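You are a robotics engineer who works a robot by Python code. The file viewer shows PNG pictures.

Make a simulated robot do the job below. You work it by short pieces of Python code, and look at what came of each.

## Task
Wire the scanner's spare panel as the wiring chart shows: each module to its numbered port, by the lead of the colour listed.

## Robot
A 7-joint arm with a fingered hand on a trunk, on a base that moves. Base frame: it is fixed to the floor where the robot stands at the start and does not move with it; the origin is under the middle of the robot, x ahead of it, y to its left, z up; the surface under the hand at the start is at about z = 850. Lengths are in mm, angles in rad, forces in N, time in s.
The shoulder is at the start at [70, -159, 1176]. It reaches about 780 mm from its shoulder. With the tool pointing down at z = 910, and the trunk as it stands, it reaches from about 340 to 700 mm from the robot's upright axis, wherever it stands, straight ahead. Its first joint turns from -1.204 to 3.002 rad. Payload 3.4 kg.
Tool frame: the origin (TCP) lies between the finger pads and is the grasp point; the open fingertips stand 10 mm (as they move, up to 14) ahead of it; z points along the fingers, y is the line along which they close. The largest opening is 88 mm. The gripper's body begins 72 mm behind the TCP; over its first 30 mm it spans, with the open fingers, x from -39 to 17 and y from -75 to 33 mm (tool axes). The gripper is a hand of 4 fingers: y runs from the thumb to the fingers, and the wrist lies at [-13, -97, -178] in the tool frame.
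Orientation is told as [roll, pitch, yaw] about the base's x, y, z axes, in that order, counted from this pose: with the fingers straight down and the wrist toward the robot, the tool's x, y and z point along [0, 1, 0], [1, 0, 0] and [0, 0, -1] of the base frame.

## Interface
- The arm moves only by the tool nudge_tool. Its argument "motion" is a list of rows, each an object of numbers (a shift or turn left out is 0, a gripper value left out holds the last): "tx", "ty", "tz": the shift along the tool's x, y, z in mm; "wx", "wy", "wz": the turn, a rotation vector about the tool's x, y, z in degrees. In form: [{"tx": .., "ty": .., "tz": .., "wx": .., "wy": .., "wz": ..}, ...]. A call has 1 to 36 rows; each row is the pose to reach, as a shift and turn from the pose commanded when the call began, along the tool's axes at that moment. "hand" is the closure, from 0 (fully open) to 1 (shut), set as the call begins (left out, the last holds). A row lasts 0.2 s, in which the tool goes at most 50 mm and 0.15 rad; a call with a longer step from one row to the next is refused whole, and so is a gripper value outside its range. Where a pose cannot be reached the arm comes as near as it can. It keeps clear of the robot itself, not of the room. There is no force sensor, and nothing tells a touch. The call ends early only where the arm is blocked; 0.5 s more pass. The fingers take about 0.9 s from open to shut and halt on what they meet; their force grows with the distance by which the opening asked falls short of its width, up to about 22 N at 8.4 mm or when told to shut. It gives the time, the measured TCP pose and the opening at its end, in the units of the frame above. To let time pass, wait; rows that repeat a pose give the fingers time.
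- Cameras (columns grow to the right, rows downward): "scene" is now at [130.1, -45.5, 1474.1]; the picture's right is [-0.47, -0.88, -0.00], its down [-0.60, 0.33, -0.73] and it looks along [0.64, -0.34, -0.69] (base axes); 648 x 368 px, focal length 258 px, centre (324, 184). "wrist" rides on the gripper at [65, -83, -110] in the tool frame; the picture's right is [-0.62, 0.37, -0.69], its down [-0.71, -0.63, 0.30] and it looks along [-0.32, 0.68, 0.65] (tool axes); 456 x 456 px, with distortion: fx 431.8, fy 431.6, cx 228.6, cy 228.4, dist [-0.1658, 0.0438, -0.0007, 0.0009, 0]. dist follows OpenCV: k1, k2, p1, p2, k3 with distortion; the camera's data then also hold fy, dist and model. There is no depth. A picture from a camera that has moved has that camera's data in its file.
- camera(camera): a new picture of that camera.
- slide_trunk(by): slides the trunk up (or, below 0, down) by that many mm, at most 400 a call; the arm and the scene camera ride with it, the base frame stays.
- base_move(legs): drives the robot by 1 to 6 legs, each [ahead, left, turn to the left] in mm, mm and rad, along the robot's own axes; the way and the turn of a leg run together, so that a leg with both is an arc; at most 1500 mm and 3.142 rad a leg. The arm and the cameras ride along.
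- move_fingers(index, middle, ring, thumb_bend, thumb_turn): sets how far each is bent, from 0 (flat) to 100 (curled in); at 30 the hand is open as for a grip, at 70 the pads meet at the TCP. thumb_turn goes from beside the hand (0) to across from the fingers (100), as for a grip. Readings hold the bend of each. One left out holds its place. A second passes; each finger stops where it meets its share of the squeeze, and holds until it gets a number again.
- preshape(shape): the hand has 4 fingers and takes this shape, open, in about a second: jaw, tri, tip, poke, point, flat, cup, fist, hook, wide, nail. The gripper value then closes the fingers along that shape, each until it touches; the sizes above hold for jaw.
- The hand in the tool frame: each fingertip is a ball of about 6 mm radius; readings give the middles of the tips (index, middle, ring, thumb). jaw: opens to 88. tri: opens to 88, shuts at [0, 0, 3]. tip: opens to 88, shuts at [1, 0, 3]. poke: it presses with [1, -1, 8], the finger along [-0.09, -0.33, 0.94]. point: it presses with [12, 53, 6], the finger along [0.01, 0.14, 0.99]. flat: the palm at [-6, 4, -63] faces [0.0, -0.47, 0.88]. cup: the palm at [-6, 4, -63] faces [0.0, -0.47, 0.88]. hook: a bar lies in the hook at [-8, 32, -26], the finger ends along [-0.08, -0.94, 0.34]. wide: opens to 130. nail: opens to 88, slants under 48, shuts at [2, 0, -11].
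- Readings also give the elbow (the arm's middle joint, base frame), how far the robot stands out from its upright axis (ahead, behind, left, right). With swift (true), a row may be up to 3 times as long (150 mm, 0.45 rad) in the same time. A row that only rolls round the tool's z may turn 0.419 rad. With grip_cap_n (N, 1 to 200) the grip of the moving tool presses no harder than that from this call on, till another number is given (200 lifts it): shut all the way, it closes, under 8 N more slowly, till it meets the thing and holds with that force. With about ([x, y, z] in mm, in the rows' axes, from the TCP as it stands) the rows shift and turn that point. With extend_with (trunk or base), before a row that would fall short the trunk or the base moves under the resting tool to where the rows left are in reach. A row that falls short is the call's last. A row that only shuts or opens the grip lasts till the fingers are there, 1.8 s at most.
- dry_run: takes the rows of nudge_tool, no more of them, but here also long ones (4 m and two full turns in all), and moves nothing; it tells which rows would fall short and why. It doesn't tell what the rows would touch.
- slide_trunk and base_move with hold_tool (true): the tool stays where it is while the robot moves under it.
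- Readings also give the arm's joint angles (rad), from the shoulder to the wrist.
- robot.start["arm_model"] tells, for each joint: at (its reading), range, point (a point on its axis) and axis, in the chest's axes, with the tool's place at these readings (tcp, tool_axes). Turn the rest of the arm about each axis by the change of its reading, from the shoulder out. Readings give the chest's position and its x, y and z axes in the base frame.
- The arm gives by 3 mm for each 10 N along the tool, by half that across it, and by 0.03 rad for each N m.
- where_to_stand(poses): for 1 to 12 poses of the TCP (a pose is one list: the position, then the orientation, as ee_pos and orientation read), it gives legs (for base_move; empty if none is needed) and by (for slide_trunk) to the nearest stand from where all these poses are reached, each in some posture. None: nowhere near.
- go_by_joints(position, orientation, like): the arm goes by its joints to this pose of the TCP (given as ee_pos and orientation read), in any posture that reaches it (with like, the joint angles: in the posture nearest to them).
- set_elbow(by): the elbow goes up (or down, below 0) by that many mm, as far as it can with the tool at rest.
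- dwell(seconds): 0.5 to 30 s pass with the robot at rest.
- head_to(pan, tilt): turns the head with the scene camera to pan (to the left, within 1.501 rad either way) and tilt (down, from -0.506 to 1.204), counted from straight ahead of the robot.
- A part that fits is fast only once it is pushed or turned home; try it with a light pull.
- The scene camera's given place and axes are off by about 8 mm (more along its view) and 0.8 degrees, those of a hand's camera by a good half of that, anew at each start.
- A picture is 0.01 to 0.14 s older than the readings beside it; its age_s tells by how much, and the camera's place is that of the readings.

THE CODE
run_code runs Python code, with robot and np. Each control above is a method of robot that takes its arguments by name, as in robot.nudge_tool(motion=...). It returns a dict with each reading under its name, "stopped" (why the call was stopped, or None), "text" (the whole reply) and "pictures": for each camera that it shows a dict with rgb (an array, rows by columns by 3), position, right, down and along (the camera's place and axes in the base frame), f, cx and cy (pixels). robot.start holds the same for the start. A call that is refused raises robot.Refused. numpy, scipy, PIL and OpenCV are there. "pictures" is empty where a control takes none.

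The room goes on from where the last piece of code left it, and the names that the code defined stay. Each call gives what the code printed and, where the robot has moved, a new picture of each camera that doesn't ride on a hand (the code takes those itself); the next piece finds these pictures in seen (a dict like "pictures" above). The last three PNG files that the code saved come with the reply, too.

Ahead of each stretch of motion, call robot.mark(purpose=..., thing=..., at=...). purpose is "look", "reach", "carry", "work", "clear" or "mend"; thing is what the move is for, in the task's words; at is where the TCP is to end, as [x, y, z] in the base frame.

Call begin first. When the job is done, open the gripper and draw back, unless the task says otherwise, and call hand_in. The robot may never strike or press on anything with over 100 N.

Request:
begin()

```text
The code runs in /workdir/runs/start0.
t: 0.0
ee_pos: [328.5, -519.5, 1143.5]
orientation: [-0.001, 0.001, 0.0]
finger_gap: 87.5
shape: jaw
bend: [30.0, 30.0, 30.0, 30.0, 97.0]
fingertips: [[4.8, 49.3, 1.6], [-8.8, 50.4, 3.4], [-23.2, 49.9, -0.7], [-0.5, -49.5, 1.4]]
joint angles: [2.704, 0.246, -1.309, 1.653, -2.046, 1.187, 1.4]
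elbow: [189.4, -253.5, 1413.4]
trunk travel left (down, up): [-799.0, 41.0]
robot x, y, heading: [0.9, 1.4, 0.007]
stands out: [391.0, 225.0, 223.0, 573.0]
chest position: [0.9, -1.8, 1175.9]
chest axes: [[1.0, 0.0, -0.0001], [0.0, 1.0, 0.0017], [0.0001, -0.0017, 1.0]]
head pan, tilt: [-0.494, 0.756]
at 0 s; pictures: scene
```

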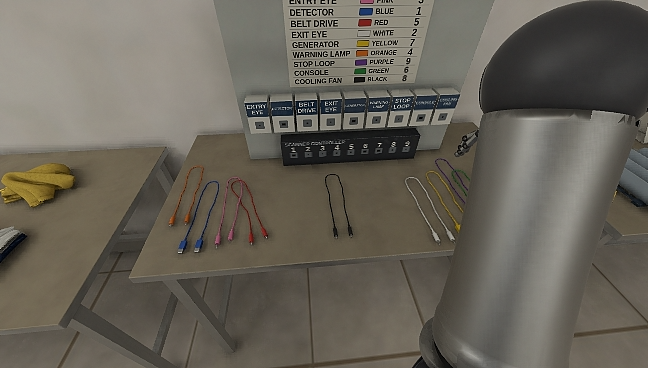

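```python
import cv2, json
from PIL import Image
s=robot.start
print(s.keys())
print(s['text'])
print(s['arm_model'])
p=s['pictures']['scene']
print({k:v for k,v in p.items() if k!='rgb'})
im=p['rgb']
Image.fromarray(im).resize((1944,1104),Image.LANCZOS).save('s0.png')
w=robot.camera(camera='wrist')
print(w.keys())
pw=w['pictures']['wrist']
print({k:v for k,v in pw.items() if k!='rgb'})
Image.fromarray(pw['rgb']).resize((912,912),Image.LANCZOS).save('w0.png')
```

```text
dict_keys(['stopped', 'text', 't', 'ee_pos', 'orientation', 'finger_gap', 'shape', 'bend', 'fingertips', 'joint angles', 'elbow', 'trunk travel left (down, up)', 'robot x, y, heading', 'stands out', 'chest position', 'chest axes', 'head pan, tilt', 'pictures', 'arm_model'])
t: 0.0
ee_pos: [328.5, -519.5, 1143.5]
orientation: [-0.001, 0.001, 0.0]
finger_gap: 87.5
shape: jaw
bend: [30.0, 30.0, 30.0, 30.0, 97.0]
fingertips: [[4.8, 49.3, 1.6], [-8.8, 50.4, 3.4], [-23.2, 49.9, -0.7], [-0.5, -49.5, 1.4]]
joint angles: [2.704, 0.246, -1.309, 1.653, -2.046, 1.187, 1.4]
elbow: [189.4, -253.5, 1413.4]
trunk travel left (down, up): [-799.0, 41.0]
robot x, y, heading: [0.9, 1.4, 0.007]
stands out: [391.0, 225.0, 223.0, 573.0]
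chest position: [0.9, -1.8, 1175.9]
chest axes: [[1.0, 0.0, -0.0001], [0.0, 1.0, 0.0017], [0.0001, -0.0017, 1.0]]
head pan, tilt: [-0.494, 0.756]
{'at': [2.70282, 0.24557, -1.3097, 1.65248, -2.04622, 1.18717, 1.40045], 'range': [[-1.15192, 2.96706], [-0.40143, 2.56563], [-2.56563, 2.56563], [0.03491, 2.51327], [-2.86234, 2.86234], [-2.00713, 2.00713], [-3.00197, 3.00197]], 'point': [[69.8, -90.2, 0.4], [69.8, -156.8, 0.5], [104.4, -177.1, 74.3], [188.9, -251.2, 237.1], [210.3, -345.8, 224.8], [230.1, -527.7, 147.1], [263.2, -527.8, 103.1]], 'axis': [[0.0, -1.0, 0.0017], [0.9054, -0.0007, -0.4246], [0.4119, -0.2416, 0.8786], [0.9013, 0.2498, -0.3538], [0.1, -0.9148, -0.3913], [0.7872, -0.1678, 0.5934], [0.6017, -0.0017, -0.7987]], 'slides': [False, False, False, False, False, False, False], 'tcp': [327.0, -515.5, -30.8], 'tool_axes': [[-0.0004, 1.0, -0.0025], [1.0, 0.0004, -0.0001], [-0.0001, -0.0025, -1.0]]}
{'position': array([ 130.1,  -45.5, 1474.1]), 'right': array([-0.4741, -0.8805, -0.0014]), 'down': array([-0.6042,  0.3265, -0.7269]), 'along': array([ 0.6404, -0.3438, -0.6868]), 'f': 258.2, 'cx': 324.0, 'cy': 184.0, 'age_s': 0.049}
dict_keys(['stopped', 'text', 'taken', 'pictures'])
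{'position': array([ 246.4, -451.9, 1253.7]), 'right': array([ 0.3678, -0.6207,  0.6924]), 'down': array([-0.6305, -0.7138, -0.3049]), 'along': array([ 0.6835, -0.3245, -0.6539]), 'f': 431.8, 'cx': 228.6, 'cy': 228.4, 'fy': 431.6, 'dist': array([-0.1658,  0.0438, -0.0007,  0.0009,  0.    ]), 'model': 'radial', 'age_s': 0.04}
at 0 s; pictures: s0.png, w0.png
```

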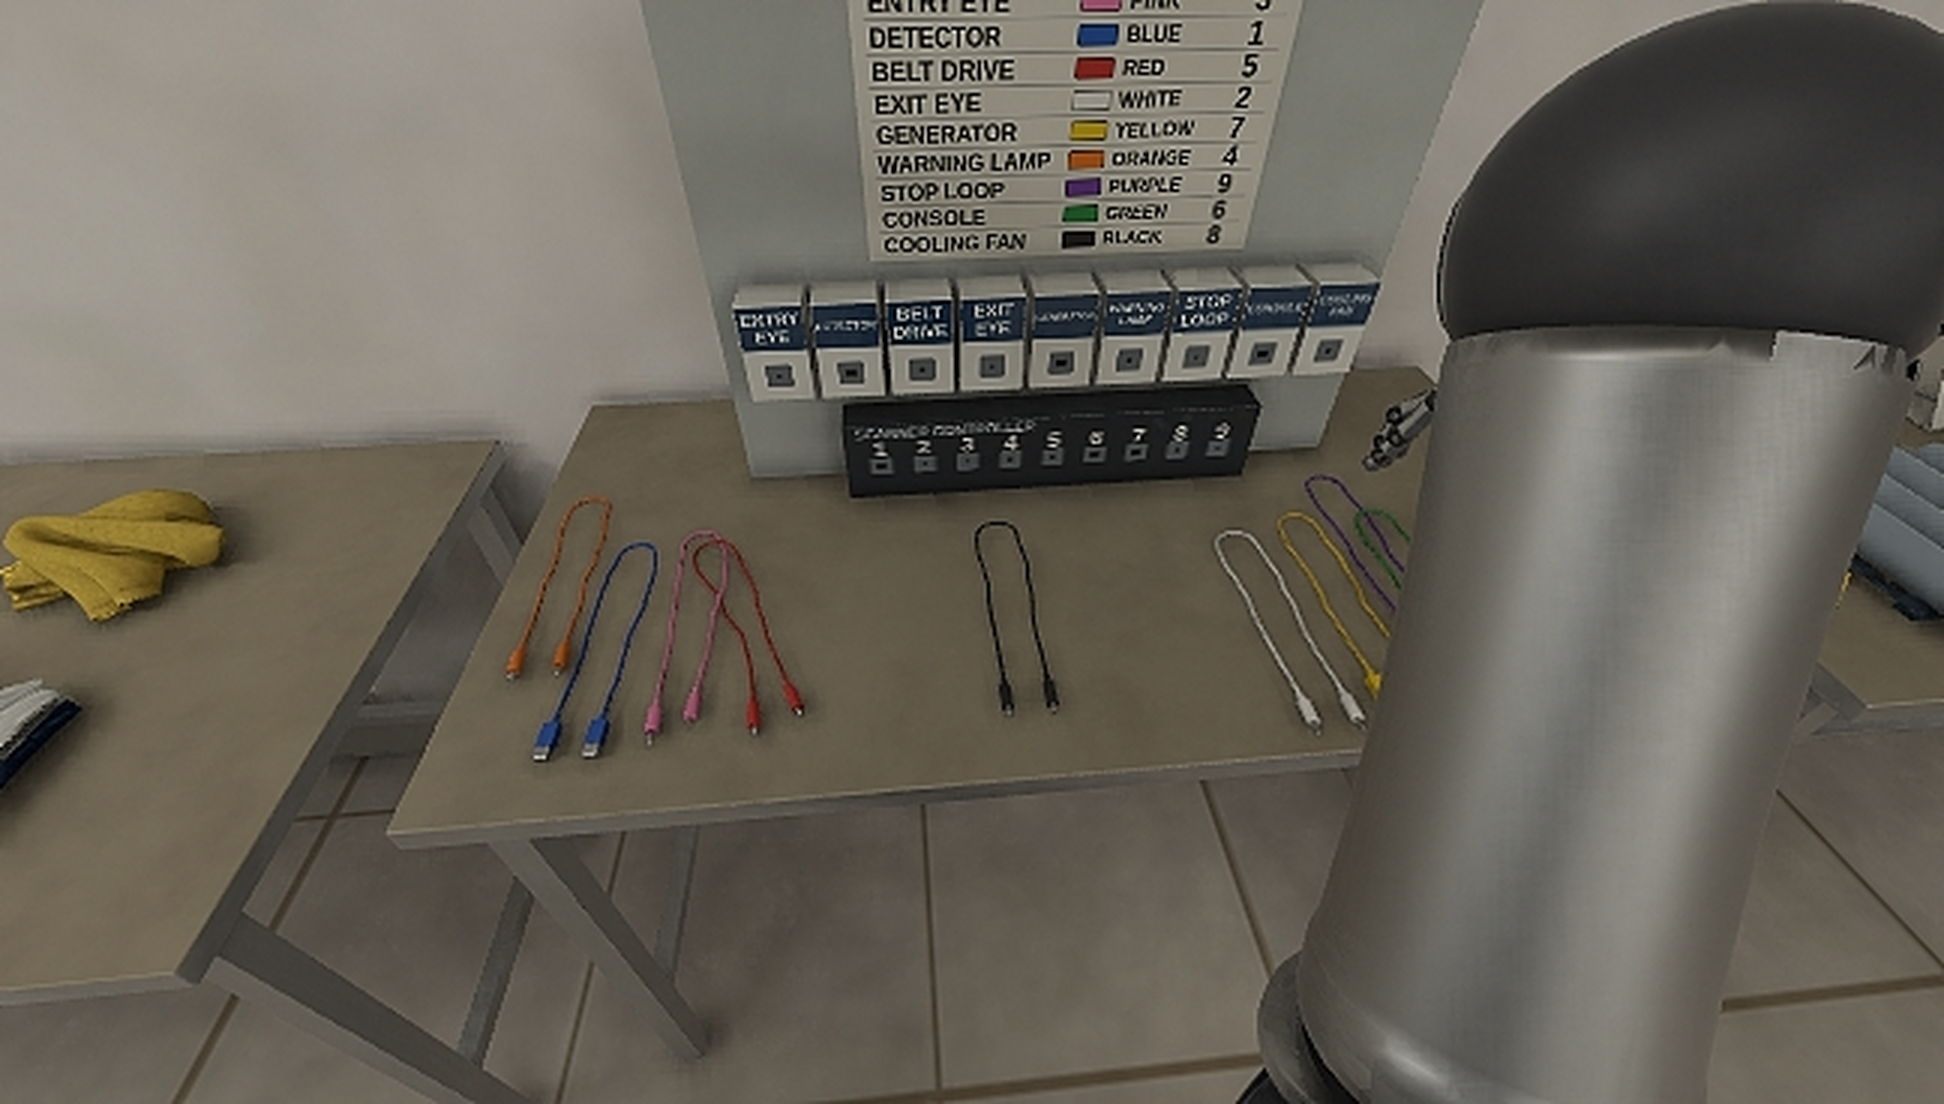

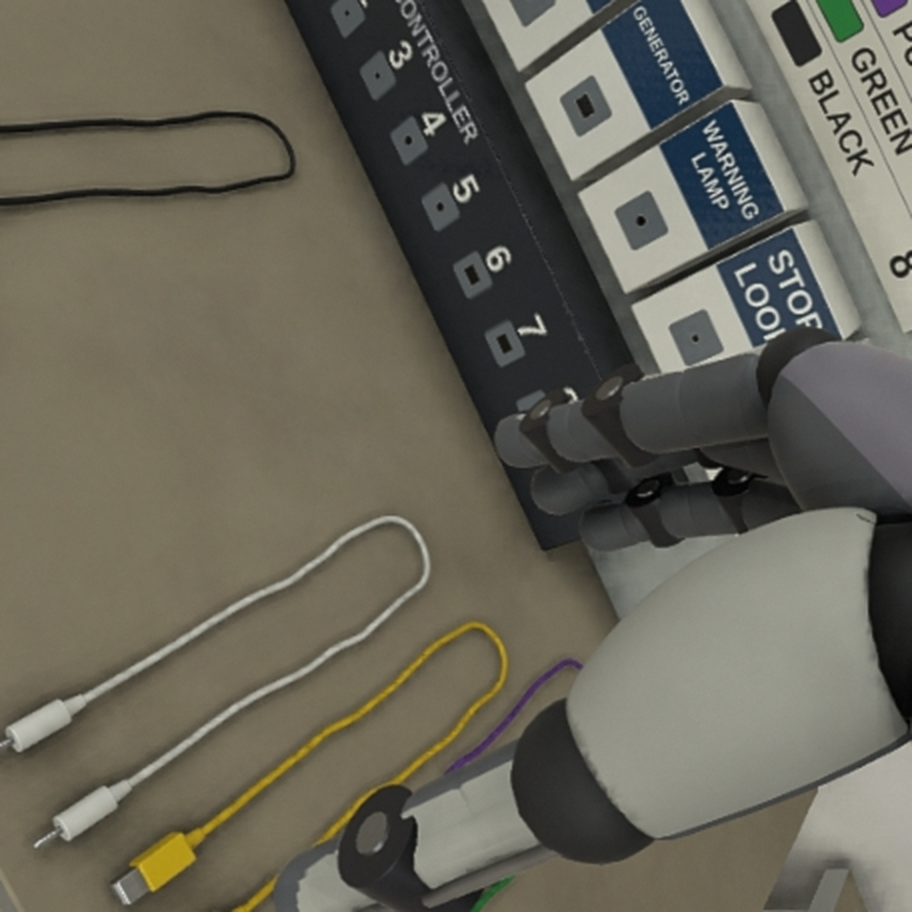

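```python
import time
from scipy.spatial.transform import Rotation as Rot
def ray(p,u,v):
    if 'dist' in p:
        K=np.array([[p['f'],0,p['cx']],[0,p['fy'],p['cy']],[0,0,1]])
        x,y=cv2.undistortPointsIter(np.array([[[u,v]]],float),K,np.array(p['dist']),None,None,(3,100,1e-10))[0,0]
    else:
        x=(u-p['cx'])/p['f'];y=(v-p['cy'])/p['f']
    d=x*p['right']+y*p['down']+p['along']
    return np.array(p['position']),d/np.linalg.norm(d)
def onz(p,u,v,z=850):
    o,d=ray(p,u,v);return o+d*(z-o[2])/d[2]
def proj(p,X):
    X=np.atleast_2d(X)-p['position']
    c=np.stack([X@p['right'],X@p['down'],X@p['along']],1)
    x=c[:,0]/c[:,2];y=c[:,1]/c[:,2]
    if 'dist' in p:
        k1,k2,p1,p2,k3=p['dist'];r2=x*x+y*y;f=1+k1*r2+k2*r2*r2+k3*r2**3
        x,y=x*f+2*p1*x*y+p2*(r2+2*x*x),y*f+p1*(r2+2*y*y)+2*p2*x*y
        return np.stack([p['cx']+p['f']*x,p['cy']+p['fy']*y],1)
    return np.stack([p['cx']+p['f']*x,p['cy']+p['f']*y],1)
P0=p;W0=pw
for n,(u,v) in dict(tFL=(387,833),tBL=(594,405),tF=(1360,748),tBR=(1420,366),panL=(750,478),panR=(1320,446),cL=(851,497),cR=(1243,473),blk1=(1006,698),blk2=(1051,692),blkloop=(995,521),or1=(515,663),wh=(1308,712)).items():
    print(n,onz(p,u/3-.33,v/3-.33).round())
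robot.mark(purpose='look',thing='wiring chart',at=s['ee_pos'])
r=robot.head_to(pan=-0.45,tilt=0.35)
print(r['text'])
P1=robot.camera(camera='scene')['pictures']['scene']
Image.fromarray(P1['rgb']).resize((1944,1104),Image.LANCZOS).save('s1.png')
```

```text
tFL [644. 244. 850.]
tBL [1257.  -17.  850.]
tF [ 310. -548.  850.]
tBR [  755. -1180.   850.]
panL [ 976. -169.  850.]
panR [ 674. -878.  850.]
cL [ 877. -271.  850.]
cR [ 678. -743.  850.]
blk1 [ 515. -288.  850.]
blk2 [ 500. -331.  850.]
blkloop [ 750. -409.  850.]
or1 [790. 131. 850.]
wh [ 362. -536.  850.]
t: 1.3
ee_pos: [328.3, -519.3, 1143.7]
orientation: [0.0, 0.001, 0.0]
finger_gap: 87.5
shape: jaw
bend: [30.0, 30.0, 30.0, 30.0, 97.0]
fingertips: [[4.8, 49.3, 1.6], [-8.8, 50.4, 3.4], [-23.2, 49.9, -0.7], [-0.5, -49.5, 1.4]]
joint angles: [2.704, 0.246, -1.311, 1.653, -2.047, 1.189, 1.401]
elbow: [189.4, -253.5, 1413.4]
trunk travel left (down, up): [-799.0, 41.0]
robot x, y, heading: [0.9, 1.4, 0.007]
stands out: [391.0, 225.0, 223.0, 573.0]
chest position: [0.9, -1.8, 1175.9]
chest axes: [[1.0, 0.0, -0.0001], [0.0, 1.0, 0.0017], [0.0001, -0.0017, 1.0]]
head pan, tilt: [-0.45, 0.351]
at 1 s; pictures: scene, s1.png
```

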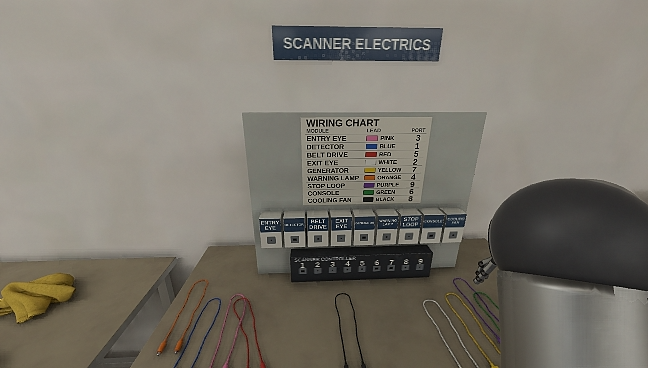

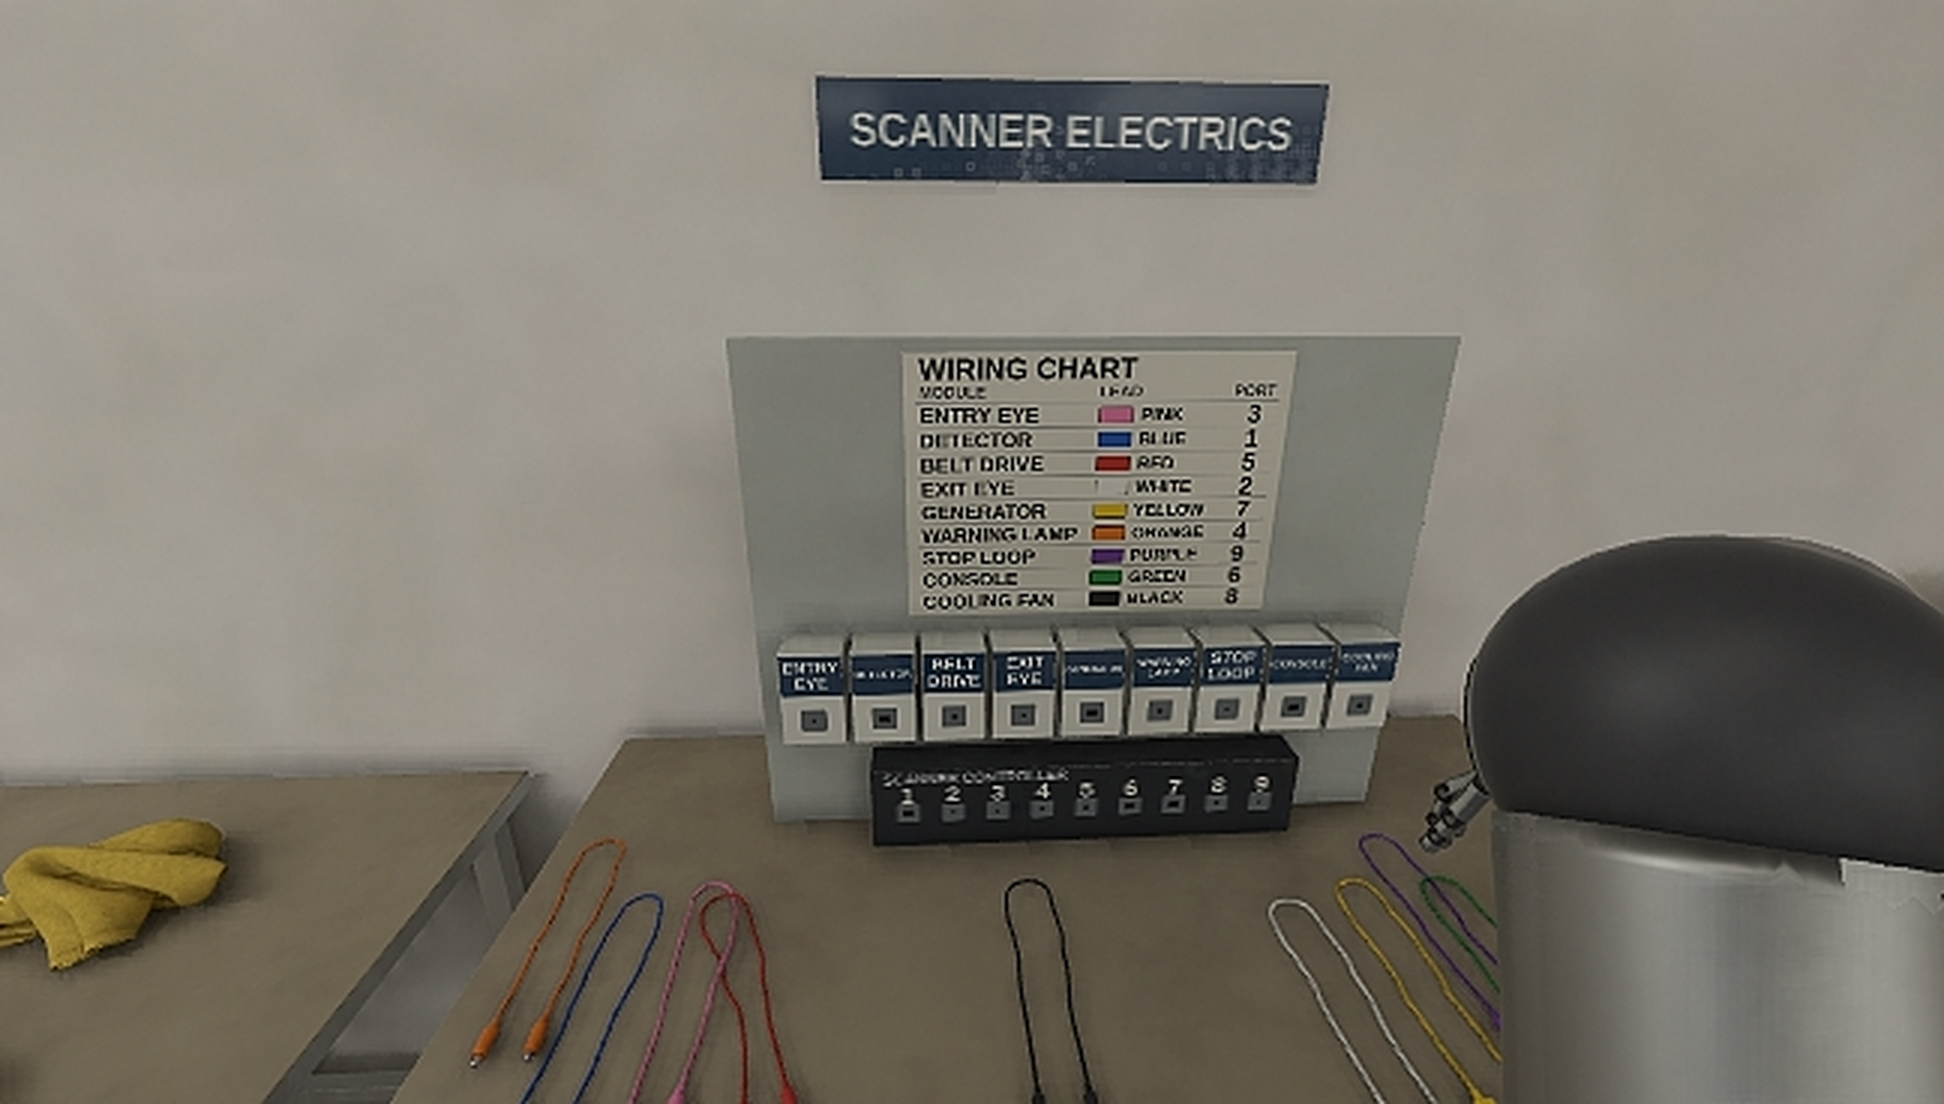

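```python
import os
print(os.cpu_count())
def tri(obs):
    A=np.zeros((3,3));b=np.zeros(3)
    for p,u,v in obs:
        o,d=ray(p,u,v);M=np.eye(3)-np.outer(d,d);A+=M;b+=M@o
    X=np.linalg.solve(A,b)
    return X,[np.round(proj(p,X)[0]-[u,v],1) for p,u,v in obs]
YAW=-0.401
def T(X):
    X=np.array(X,float);c,s_=np.cos(YAW),np.sin(YAW)
    return np.array([c*X[0]+s_*X[1],-s_*X[0]+c*X[1],X[2]])
f3=lambda u,v:(u/3-.33,v/3-.33)
f2=lambda u,v:(u/2-.25,v/2-.25)
for n,a,b in [('p3',(967,461),(378,76)),('p4',(1009,459),(408,140)),('p5',(1052,457),(440,207)),('p6',(1094,454),(472,274)),('p7',(1136,452),(505,343)),('m5',(1061,363),(585,105)),('m6',(1129,360),(641,221)),('m7',(1196,357),(695,338)),('cR',(1243,473),(545,548)),('wloop',(1234,532),(410,525)),('wtip',(1362,727),(37,846))]:
    X,e=tri([(P0,*f3(*a)),(W0,*f2(*b))]);print(n,T(X).round(1),e)
for n,(u,v) in dict(wtip=(37,846),wb0=(58,828),wb1=(110,796),wsr=(130,785),ws1=(75,800),ws2=(92,826),ytip=(120,893),yb0=(142,875),yb1=(186,847),yw1=(133,862),yw2=(155,890)).items():
    print(n,T(onz(W0,*f2(u,v),856)).round(1))
def crop(p,box,k,name):
    Image.fromarray(p['rgb']).crop(box).resize((int((box[2]-box[0])*k),int((box[3]-box[1])*k)),Image.BICUBIC).save(name)
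crop(W0,(0,330,140,456),7,'a.png')
crop(P0,(150,150,290,265),8,'b.png')
```

```text
2
p3 [925.8 -56.3 889.2] [array([ 0. , -0.5]), array([-1.2,  0.5])]
p4 [ 928.2 -110.   886.7] [array([ 0. , -0.5]), array([-1.2,  0.5])]
p5 [ 930.4 -165.8  884.6] [array([ 0. , -0.6]), array([-1.4,  0.6])]
p6 [ 933.4 -221.1  882.9] [array([ 0. , -0.5]), array([-1.1,  0.5])]
p7 [ 937.9 -277.9  879.4] [array([ 0.1, -0.6]), array([-1.4,  0.5])]
m5 [ 924.6 -166.4 1023.9] [array([ 0.3, -1.1]), array([-2.9,  0.7])]
m6 [ 931.8 -248.7 1019.9] [array([ 0.4, -1.2]), array([-3.3,  0.7])]
m7 [ 938.7 -332.2 1015.8] [array([ 0.5, -1.3]), array([-3.6,  0.5])]
cR [ 950.4 -439.2  822.2] [array([ 0. , -0.2]), array([-0.5,  0.2])]
wloop [ 792.2 -363.6  857.6] [array([0.1, 0.4]), array([ 0.9, -0.5])]
wtip [ 513.8 -399.7  851.8] [array([2.7, 1.9]), array([ 3.7, -9.2])]
wtip [ 506.2 -403.9  856. ]
wb0 [ 517.7 -402.3  856. ]
wb1 [ 544.9 -403.   856. ]
wsr [ 555.6 -403.8  856. ]
ws1 [ 530.  -395.8  856. ]
ws2 [ 531.2 -409.9  856. ]
ytip [ 527.6 -442.5  856. ]
yb0 [ 540.3 -441.8  856. ]
yb1 [ 565.2 -443.6  856. ]
yw1 [ 539.6 -434.3  856. ]
yw2 [ 542.2 -451.2  856. ]
at 1 s; pictures: a.png, b.png
```

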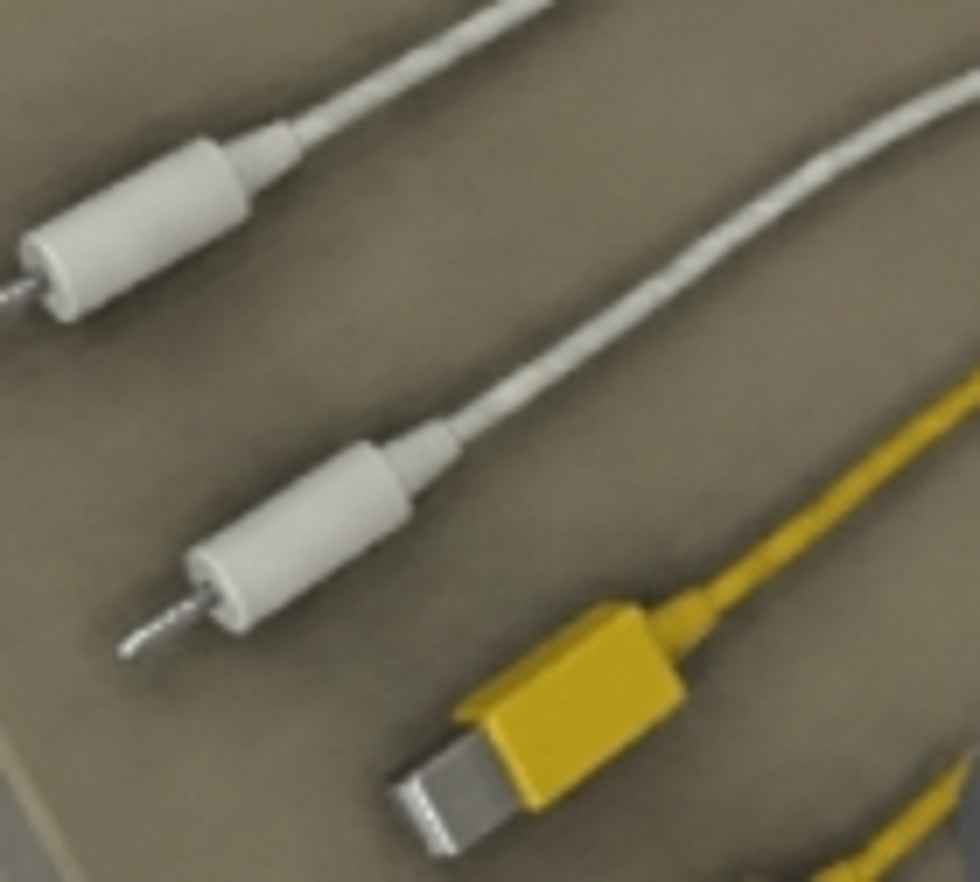

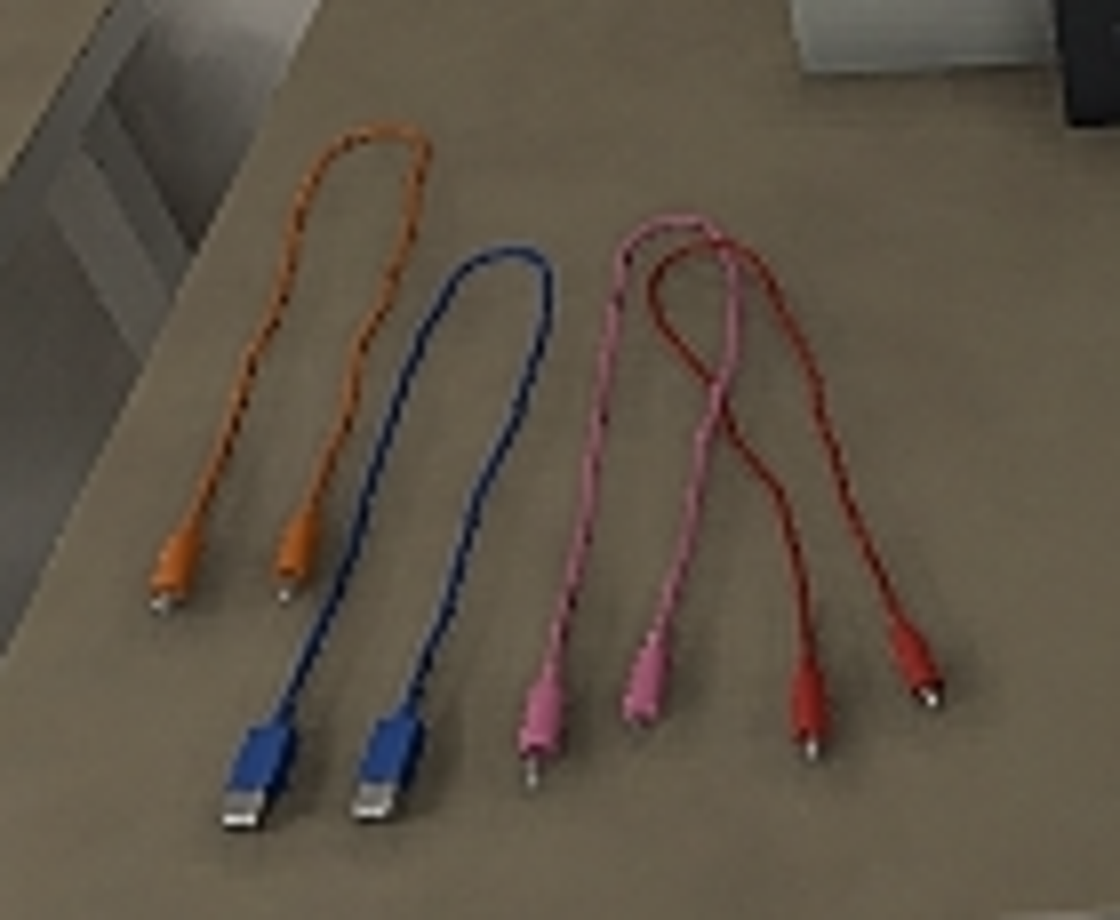

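```python
from scipy.optimize import least_squares
AM=s['arm_model']
Q0=np.array(AM['at']);QR=np.array(AM['range']);JP=np.array(AM['point']);JA=np.array(AM['axis']);JA/=np.linalg.norm(JA,axis=1)[:,None]
def rv(v): return Rot.from_rotvec(v).as_matrix()
def fk(q,full=False):
    R=np.eye(3);t=np.zeros(3);pts=[];axs=[]
    for i in range(7):
        pts.append(R@JP[i]+t);axs.append(R@JA[i])
        Ri=rv(JA[i]*(q[i]-Q0[i]));t=t+R@(JP[i]-Ri@JP[i]);R=R@Ri
    pos=R@np.array(AM['tcp'])+t;Rt=R@np.array(AM['tool_axes']).T
    return (pos,Rt,np.array(pts),np.array(axs)) if full else (pos,Rt)
R0=np.array([[0,1,0],[1,0,0],[0,0,-1.]]).T
def o2R(o): return Rot.from_euler('xyz',o).as_matrix()@R0
def R2o(R): return Rot.from_matrix(R@R0.T).as_euler('xyz')
def toolR(yaw,t):
    # plug tip direction yaw (horizontal); tool z leans by t toward the tip, tool x on the tip side
    d=np.array([np.cos(yaw),np.sin(yaw),0]);up=np.array([0,0,1.])
    x=np.cos(t)*d+np.sin(t)*up;z=np.sin(t)*d-np.cos(t)*up
    return np.stack([x,np.cross(z,x),z],1)
def ik(pos,R,q,it=60):
    q=np.array(q,float)
    for k in range(it):
        p_,R_,pts,axs=fk(q,True)
        e=np.r_[(pos-p_)/300,Rot.from_matrix(R@R_.T).as_rotvec()]
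        if np.abs(e).max()<2e-4:break
        J=np.r_[np.cross(axs,p_-pts).T/300,axs.T]
        dq=J.T@np.linalg.solve(J@J.T+1e-3*np.eye(6),e)
        dq*=min(1,0.3/np.abs(dq).max())
        q=np.clip(q+dq,QR[:,0]+.03,QR[:,1]-.03)
    return q,np.abs(e).max()
rng=np.random.default_rng(0)
def sols(pos,R,n=40):
    out=[]
    for k in range(n):
        q,e=ik(pos,R,rng.uniform(QR[:,0],QR[:,1]))
        if e<1e-3: out.append(q)
    return out
np.set_printoptions(suppress=True,linewidth=160,precision=3)
t=np.radians(40)
for name,pos,R in [('pick',[390,-100,856-1176],toolR(np.pi,t)),('port',[690,-320,893-1176],toolR(0,t)),('mod',[690,-320,1030-1176],toolR(0,t))]:
    print(name)
    S=sols(np.array(pos,float),R)
    S.sort(key=lambda q:fk(q,True)[2][3][2])
    for q in S[::2]:
        print(q.round(2),fk(q,True)[2][3].round(),round(np.minimum(q-QR[:,0],QR[:,1]-q).min(),2))
```

```text
pick
[ 0.66  0.58  2.44  1.33 -1.43 -1.82 -0.79] [ 237. -294. -179.] 0.13
[ 1.12  0.76  1.64  1.33 -0.92 -1.46 -0.94] [ 271. -329.  -95.] 0.54
[ 1.37  0.74  1.23  1.33 -0.66 -1.34 -1.06] [ 289. -325.  -53.] 0.67
[1.62 0.61 0.79 1.33 2.83 1.23 1.87] [ 311. -301.   -7.] 0.03
[ 1.71 -0.34 -0.61  1.33 -1.93  1.65  1.05] [340. -80.  14.] 0.07
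[ 1.82  0.28  0.22  1.33 -2.83  1.23  1.49] [ 339. -228.   42.] 0.03
[ 1.82  0.28  0.22  1.33 -2.83  1.23  1.49] [ 339. -228.   42.] 0.03
[ 1.83  0.24  0.17  1.33  0.38 -1.25 -1.7 ] [ 341. -218.   44.] 0.64
port
[ 0.83 -0.19 -2.54  1.05  2.12 -0.9   1.54] [ 291. -121. -169.] 0.03
[ 1.01 -0.34 -2.1   1.05 -1.33  0.7  -1.72] [ 307.  -86. -133.] 0.06
[ 1.07  0.63  1.97  1.05  0.27  1.22 -0.73] [ 287. -300. -106.] 0.6
[ 1.53 -0.34 -1.05  1.05 -2.55  0.25 -1.35] [341. -86. -26.] 0.06
[ 1.57 -0.32 -0.96  1.05 -2.8   0.23 -1.18] [343. -91. -17.] 0.07
[ 1.61  0.55  0.85  1.05  0.89  0.97 -0.32] [ 320. -286.   -8.] 0.96
[ 1.68  0.49  0.66  1.05  1.01  0.9  -0.26] [ 326. -272.    7.] 0.89
[ 1.68 -0.22 -0.69  1.05 -0.47 -0.24  2.55] [ 347. -113.    7.] 0.18
[ 1.78  0.33  0.31  1.05  1.26  0.74 -0.16] [ 338. -238.   29.] 0.73
[ 1.78  0.31  0.28  1.05  1.29  0.73 -0.15] [ 339. -234.   31.] 0.71
[ 1.8   0.25  0.17  1.05  1.37  0.67 -0.13] [ 342. -220.   35.] 0.65
mod
[ 1.03 -0.24 -2.54  1.22 -1.01  1.15 -1.84] [ 318. -106. -122.] 0.03
[ 1.08 -0.3  -2.41  1.22 -1.11  1.08 -1.88] [ 320.  -92. -110.] 0.1
[ 1.18  0.67  2.2   1.22  0.29  1.48 -0.99] [ 292. -313.  -73.] 0.37
[ 1.64  0.75  1.39  1.23 -2.4  -1.31  2.46] [ 293. -327.   11.] 0.47
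[ 1.9   0.66  0.92  1.23 -2.13 -1.15  2.6 ] [ 297. -311.   60.] 0.4
[ 2.    0.59  0.71  1.23  1.14  1.06 -0.49] [ 300. -296.   82.] 0.95
[ 2.03  0.55  0.62  1.23  1.19  1.02 -0.47] [ 301. -289.   90.] 0.93
[ 2.16  0.05 -0.15  1.23  1.94  0.53 -0.47] [ 318. -176.  132.] 0.46
[ 2.16  0.09 -0.11  1.22 -1.26 -0.56  2.7 ] [ 317. -184.  132.] 0.31
at 1 s; pictures: none, as the robot has not moved
```

```python
def B(X):
    c,s_=np.cos(YAW),np.sin(YAW);X=np.array(X,float)
    return np.array([c*X[0]-s_*X[1],s_*X[0]+c*X[1],X[2]])
RT=rv([0,0,YAW])
LAST=r
def basepose(r):
    ax=np.array(r['chest axes']);return np.array(r['chest position'][:2]),np.arctan2(ax[0][1],ax[0][0])
def leg_to(r,a,b,hd=0):
    xy=np.array(r['robot x, y, heading'][:2]);h=basepose(r)[1]
    d=B([a,b,0])[:2]-xy;th=YAW+hd-h
    d=np.array([[np.cos(h),np.sin(h)],[-np.sin(h),np.cos(h)]])@d
    V=np.eye(2) if abs(th)<1e-4 else np.array([[np.sin(th),-(1-np.cos(th))],[1-np.cos(th),np.sin(th)]])/th
    return [*map(float,np.linalg.solve(V,d)),float(th)]
leg=leg_to(r,180,-20);print(leg)
robot.mark(purpose='reach',thing='black lead',at=B([508,-539,1143]).tolist())
r=robot.base_move(legs=[leg]);print(r['text'])
r=robot.preshape(shape='nail');print(r['text'])
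W1=robot.camera(camera='wrist')['pictures']['wrist']
crop(W1,(0,0,456,456),2,'a.png')
LAST=r
```

```text
[172.96428843118892, -57.38291673605498, -0.401]
t: 3.3
ee_pos: [255.9, -696.6, 1142.8]
orientation: [0.003, 0.003, -0.397]
finger_gap: 87.7
shape: jaw
bend: [30.0, 30.0, 30.0, 30.0, 97.0]
fingertips: [[4.8, 49.3, 1.6], [-8.8, 50.4, 3.4], [-23.2, 49.9, -0.7], [-0.5, -49.5, 1.4]]
joint angles: [2.704, 0.246, -1.311, 1.651, -2.047, 1.189, 1.401]
elbow: [230.1, -396.8, 1413.4]
trunk travel left (down, up): [-799.0, 41.0]
robot x, y, heading: [155.2, -94.0, -0.397]
stands out: [392.0, 241.0, 264.0, 574.0]
chest position: [158.5, -92.1, 1176.4]
chest axes: [[0.9217, -0.388, -0.0007], [0.388, 0.9216, 0.0023], [-0.0002, -0.0024, 1.0]]
head pan, tilt: [-0.45, 0.351]
t: 4.2
ee_pos: [256.7, -696.4, 1143.5]
orientation: [0.001, 0.001, -0.397]
finger_gap: 86.0
shape: nail
bend: [31.0, 90.0, 93.0, 33.0, 97.0]
fingertips: [[-0.5, 47.7, 2.2], [-7.6, -3.2, -35.6], [-20.8, -5.4, -44.5], [-0.5, -49.5, 1.4]]
joint angles: [2.704, 0.246, -1.311, 1.653, -2.047, 1.189, 1.401]
elbow: [230.1, -396.8, 1413.4]
trunk travel left (down, up): [-799.0, 41.0]
robot x, y, heading: [155.4, -94.1, -0.397]
stands out: [383.0, 241.0, 264.0, 573.0]
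chest position: [156.4, -91.7, 1176.0]
chest axes: [[0.9216, -0.3881, -0.0001], [0.3881, 0.9216, 0.0017], [-0.0005, -0.0016, 1.0]]
head pan, tilt: [-0.45, 0.351]
at 4 s; pictures: scene, a.png
```

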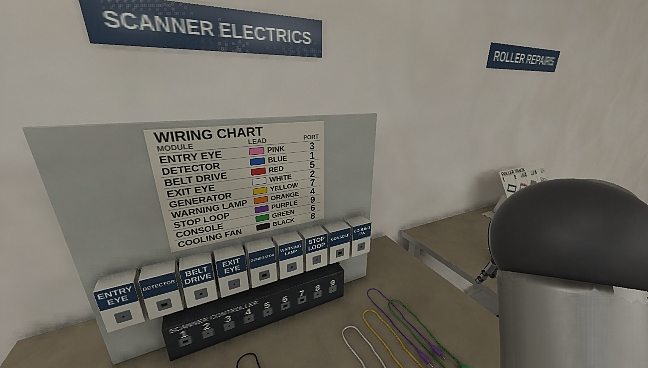

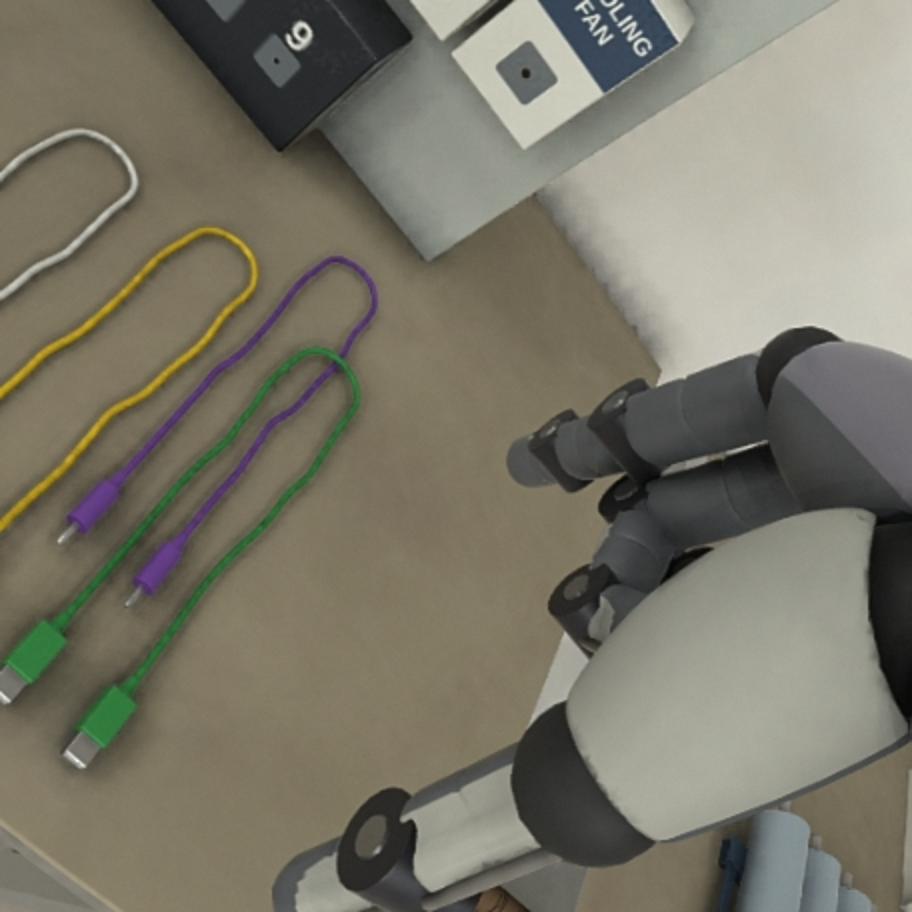

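```python
P2=seen['scene']
def toolpose(r): return np.array(r['ee_pos'],float),o2R(r['orientation'])
def camR(p): return np.stack([p['right'],p['down'],p['along']],1)
for rr,w_ in [(s,W0),(r,W1)]:
    tp,tR=toolpose(rr);print(tR.T@(w_['position']-tp));print((tR.T@camR(w_)).T)
tp,tR=toolpose(r)
def toolray(p,tp,tR,u,v):
    o,d=ray(p,u,v);return tR.T@(o-tp),tR.T@d
for n,(u,v),x in [('midPIP',(622,495),-1),('midDIP',(578,592),-1),('idxPIP',(615,402),8),('idxDIP',(548,432),7),('thIP',(372,840),8)]:
    o,d=toolray(W1,tp,tR,*f2(u,v));print(n,o+d*(x-o[0])/d[0])
print(proj(W1,tp+np.array(r['fingertips'])@tR.T)*2)
robot.mark(purpose='look',thing='leads and ports',at=r['ee_pos'])
r=robot.head_to(pan=-0.1,tilt=0.8);LAST=r
print(r['text'])
P3=robot.camera(camera='scene')['pictures']['scene']
crop(P3,(0,0,648,368),3,'a.png')
```

```text
[  67.49   -82.21  -110.185]
[[-0.621  0.367 -0.692]
 [-0.713 -0.63   0.306]
 [-0.324  0.684  0.654]]
[  66.543  -82.179 -108.551]
[[-0.622  0.365 -0.693]
 [-0.712 -0.631  0.308]
 [-0.325  0.685  0.653]]
midPIP [ -1.    21.16 -32.69]
midDIP [ -1.     -0.095 -30.717]
idxPIP [  8.     35.907 -33.138]
idxDIP [  7.     37.495 -16.387]
thIP [  8.    -46.636 -22.403]
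[[515.744 456.274]
 [622.927 629.105]
 [717.629 685.918]
 [297.941 888.456]]
t: 5.5
ee_pos: [256.7, -696.5, 1143.5]
orientation: [0.001, 0.001, -0.397]
finger_gap: 86.0
shape: nail
bend: [31.0, 93.0, 95.0, 30.0, 97.0]
fingertips: [[-0.5, 47.7, 2.2], [-8.2, -3.3, -39.0], [-21.1, -6.0, -46.0], [-0.5, -49.5, 1.4]]
joint angles: [2.704, 0.246, -1.311, 1.653, -2.047, 1.189, 1.401]
elbow: [230.1, -396.8, 1413.4]
trunk travel left (down, up): [-799.0, 41.0]
robot x, y, heading: [155.4, -94.1, -0.397]
stands out: [383.0, 241.0, 264.0, 573.0]
chest position: [156.4, -91.7, 1176.0]
chest axes: [[0.9216, -0.3881, -0.0001], [0.3881, 0.9216, 0.0017], [-0.0005, -0.0016, 1.0]]
head pan, tilt: [-0.101, 0.799]
at 5 s; pictures: scene, a.png
```

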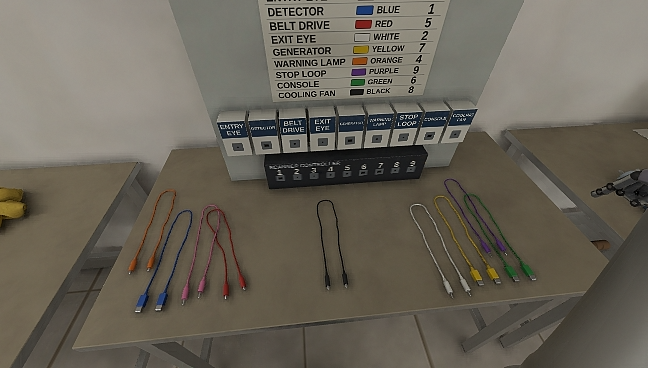

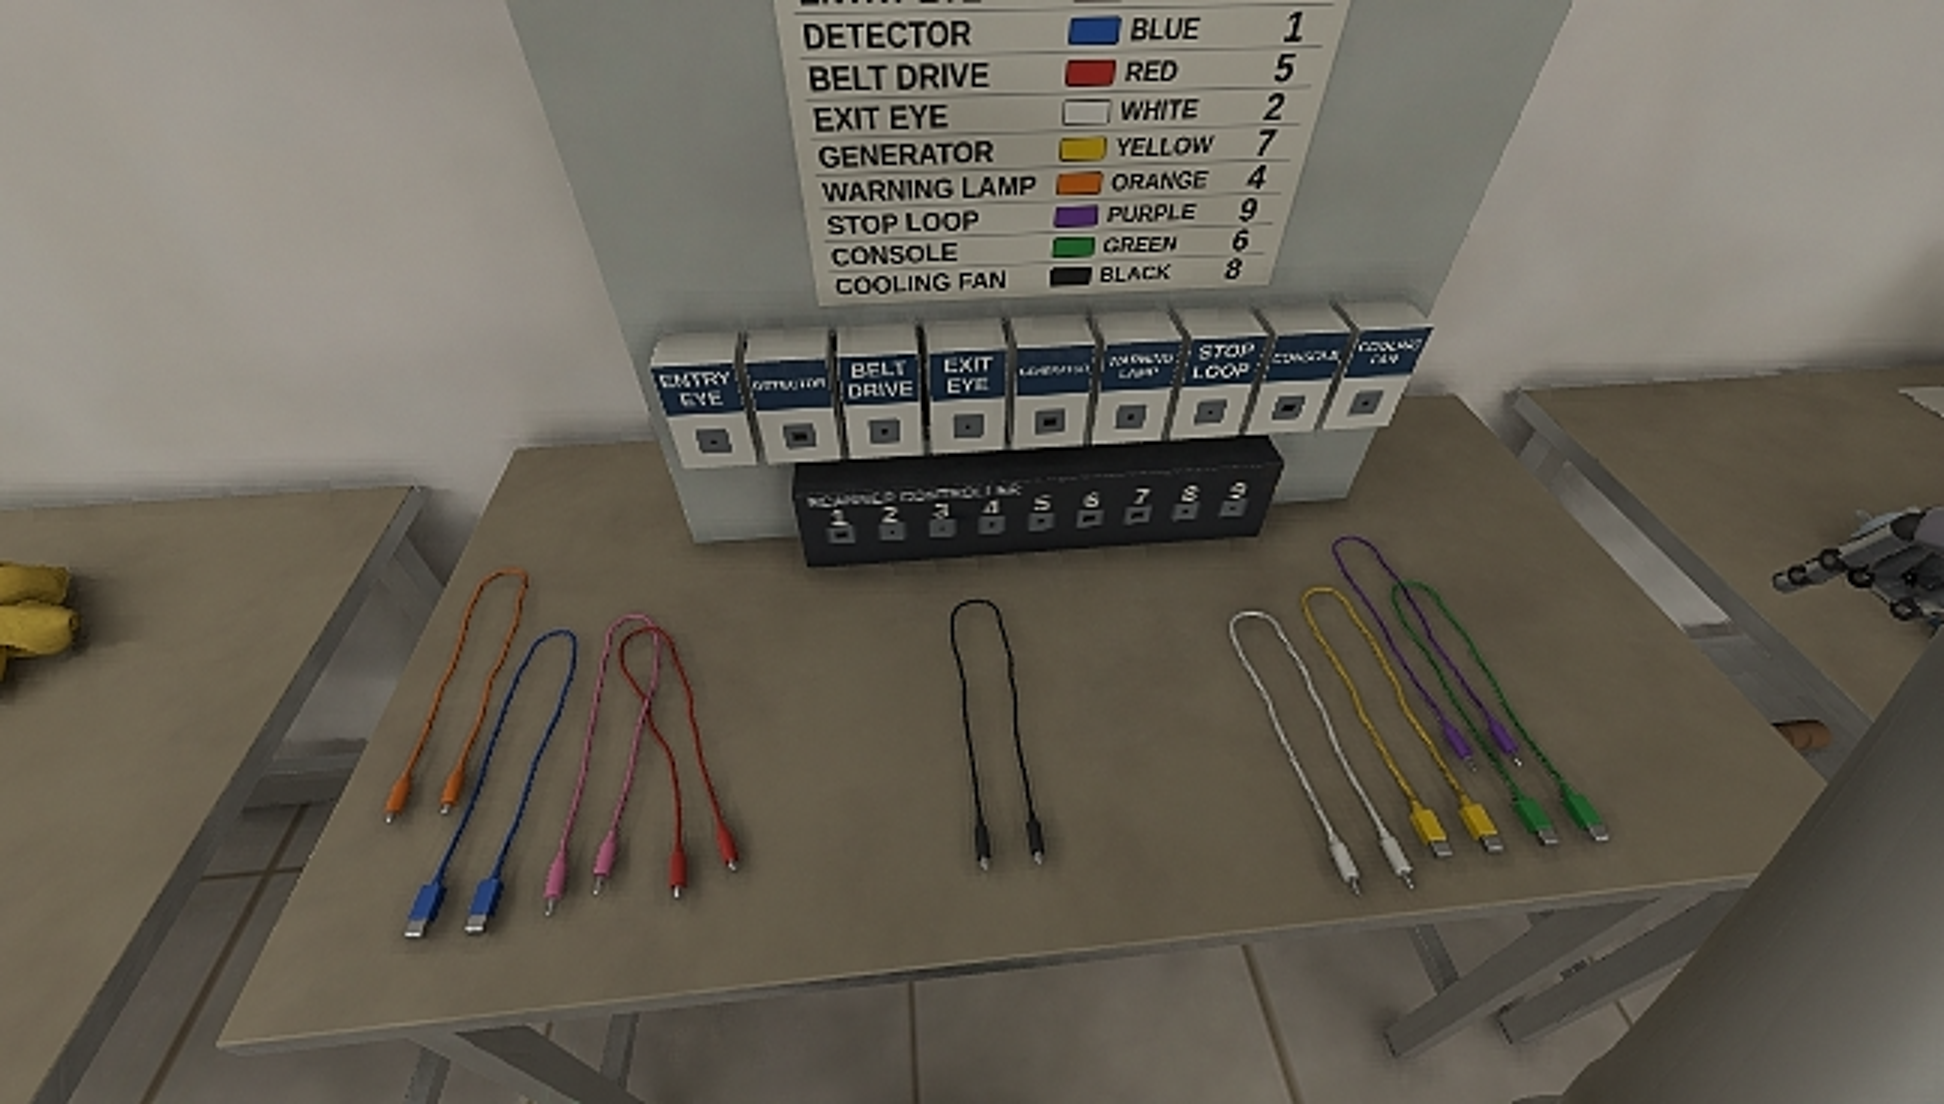

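```python
obs=[]
def add(p,k,d):
    for n,(u,v) in d.items(): obs.append((p,n,(u+.5)/k-.5,(v+.5)/k-.5))
add(P3,3,dict(m1=(713,441),m2=(799,436),m3=(885,431),m4=(968,426),m5=(1049,421),m6=(1130,416),m7=(1210,412),m8=(1288,407),m9=(1365,402),p1=(841,535),p2=(892,531),p3=(942,528),p4=(991,524),p5=(1041,521),p6=(1090,518),p7=(1138,515),p8=(1185,511),p9=(1232,508),
  cL=(808,567),cR=(1257,535),panL=(694,542),panR=(1346,497),tFL=(217,1044),tBL=(517,449),tBR=(1451,394),bk1=(982,843),bk2=(1035,836),wh2=(1396,861),ye1=(1429,827),pu1=(1457,742),pu2=(1502,737),gr1=(1531,813),gr2=(1581,810),or1=(399,795),bl1=(426,904),re2=(725,847)))
add(P0,3,dict(m1=(779,376),m2=(851,373),m3=(922,369),m4=(992,366),m5=(1061,363),m6=(1129,360),m7=(1196,357),m8=(1263,354),m9=(1328,350),p1=(881,466),p2=(924,463),p4=(1009,459),p5=(1052,457),p6=(1094,454),p7=(1136,452),p8=(1177,450),p9=(1217,448),
  cL=(851,497),cR=(1243,473),panL=(750,478),panR=(1320,446),tFL=(387,833),tBL=(594,405),tBR=(1420,366),bk1=(1006,698),bk2=(1050,693),wh2=(1350,706),or1=(516,662),bl1=(547,737),re2=(793,697)))
add(P1,3,dict(m1=(814,720),m2=(884,718),m3=(954,716),m4=(1023,714),m5=(1091,712),m6=(1159,710),m7=(1226,708),m8=(1293,706),m9=(1359,705),p1=(908,813),p4=(1042,808),p6=(1130,805),p7=(1173,804),p9=(1259,801),cL=(874,846),cR=(1287,829),panL=(776,821),panR=(1365,800),tBL=(626,740)))
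add(W0,2,dict(p2=(347,15),p3=(378,76),p4=(408,140),p5=(440,207),p6=(472,274),p7=(505,343),m5=(585,105),m6=(641,221),m7=(695,338),cR=(543,549),wh2=(86,813),ye1=(163,863)))
add(W1,2,dict(p9=(277,61),m9=(526,73),cR=(280,150),panR=(428,260),tBR=(660,372),pu1=(94,506),pu2=(158,567),gr1=(34,654),gr2=(107,717)))
def corr(p,c):
    R=camR(p);R2=R@rv(np.array(c[3:6]));q=dict(p);q['position']=p['position']+R@np.array(c[:3]);q['right'],q['down'],q['along']=R2.T;return q
free=['tFL','tBL','tBR','bk1','bk2','wh2','ye1','pu1','pu2','gr1','gr2','or1','bl1','re2']
x0=np.r_[np.zeros(12),[913,-163,850,0, 55,43,80,0,178,256,385,52],np.concatenate([T(onz(P3,*[o[2:] for o in obs if o[1]==n and o[0] is P3][0]))[:2] for n in free])]
def pts(x):
    a,b,z,yw,sp,hp,sm,dm,hm,cw,pw_,pd=x[12:24];R=rv([0,0,yw]);o=np.array([a,b,z]);D={}
    for i in range(1,10):
        D['p%d'%i]=o+R@[0,(5-i)*sp,hp];D['m%d'%i]=o+R@[dm,(5-i)*sm,hm]
    D['cL']=o+R@[0,cw,0];D['cR']=o+R@[0,-cw,0];D['panL']=o+R@[pd,pw_,0];D['panR']=o+R@[pd,-pw_,0]
    for i,n in enumerate(free): D[n]=np.r_[x[24+2*i:26+2*i],z+(0 if n[0]=='t' else 7)]
    return D
def res(x):
    D=pts(x);e=[]
    for p_,n,u,v in obs:
        e+=list((proj(corr(p_,x[6:12] if 'dist' in p_ else x[:6]),B(D[n]))[0]-[u,v])/0.5)
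    return np.r_[e,x[:3]/6,x[3:6]/.012,x[6:9]/3,x[9:12]/.006]
so=least_squares(res,x0,loss='soft_l1');x=so.x
cov=np.linalg.inv(so.jac.T@so.jac);sd=np.sqrt(np.diag(cov))
print(x[:12],sd[:12],x[12:24],sd[12:24],sep='\n');print(np.sqrt(np.mean(so.fun**2)))
for n in free:print(n,pts(x)[n].round(1))
XB=x.copy()
```

```text
[ -4.552  11.636 -18.479   0.003   0.008  -0.001  -9.371  -0.926   0.733  -0.     -0.001  -0.006]
[2.813 2.908 1.315 0.003 0.002 0.001 3.294 2.096 1.661 0.003 0.004 0.002]
[ 907.859 -166.275  844.775    0.001   54.373   46.554   80.496   -0.619  180.402  260.1    391.33    52.792]
[3.188 2.459 2.555 0.002 0.208 0.701 0.308 1.526 1.151 1.014 1.508 1.218]
0.6775861466163999
tFL [484.7 483.9 844.8]
tBL [1159.2  480.6  844.8]
tBR [1155.2 -813.2  844.8]
bk1 [570.3 -64.4 851.8]
bk2 [ 571.9 -108.8  851.8]
wh2 [ 526.1 -399.3  851.8]
ye1 [ 546.3 -438.9  851.8]
pu1 [ 620.4 -506.8  851.8]
pu2 [ 620.8 -550.3  851.8]
gr1 [ 547.7 -531.8  851.8]
gr2 [ 547.6 -576.   851.8]
or1 [663.  429.7 851.8]
bl1 [566.2 371.4 851.8]
re2 [589.3 145.2 851.8]
at 5 s; pictures: none, as the robot has not moved
```

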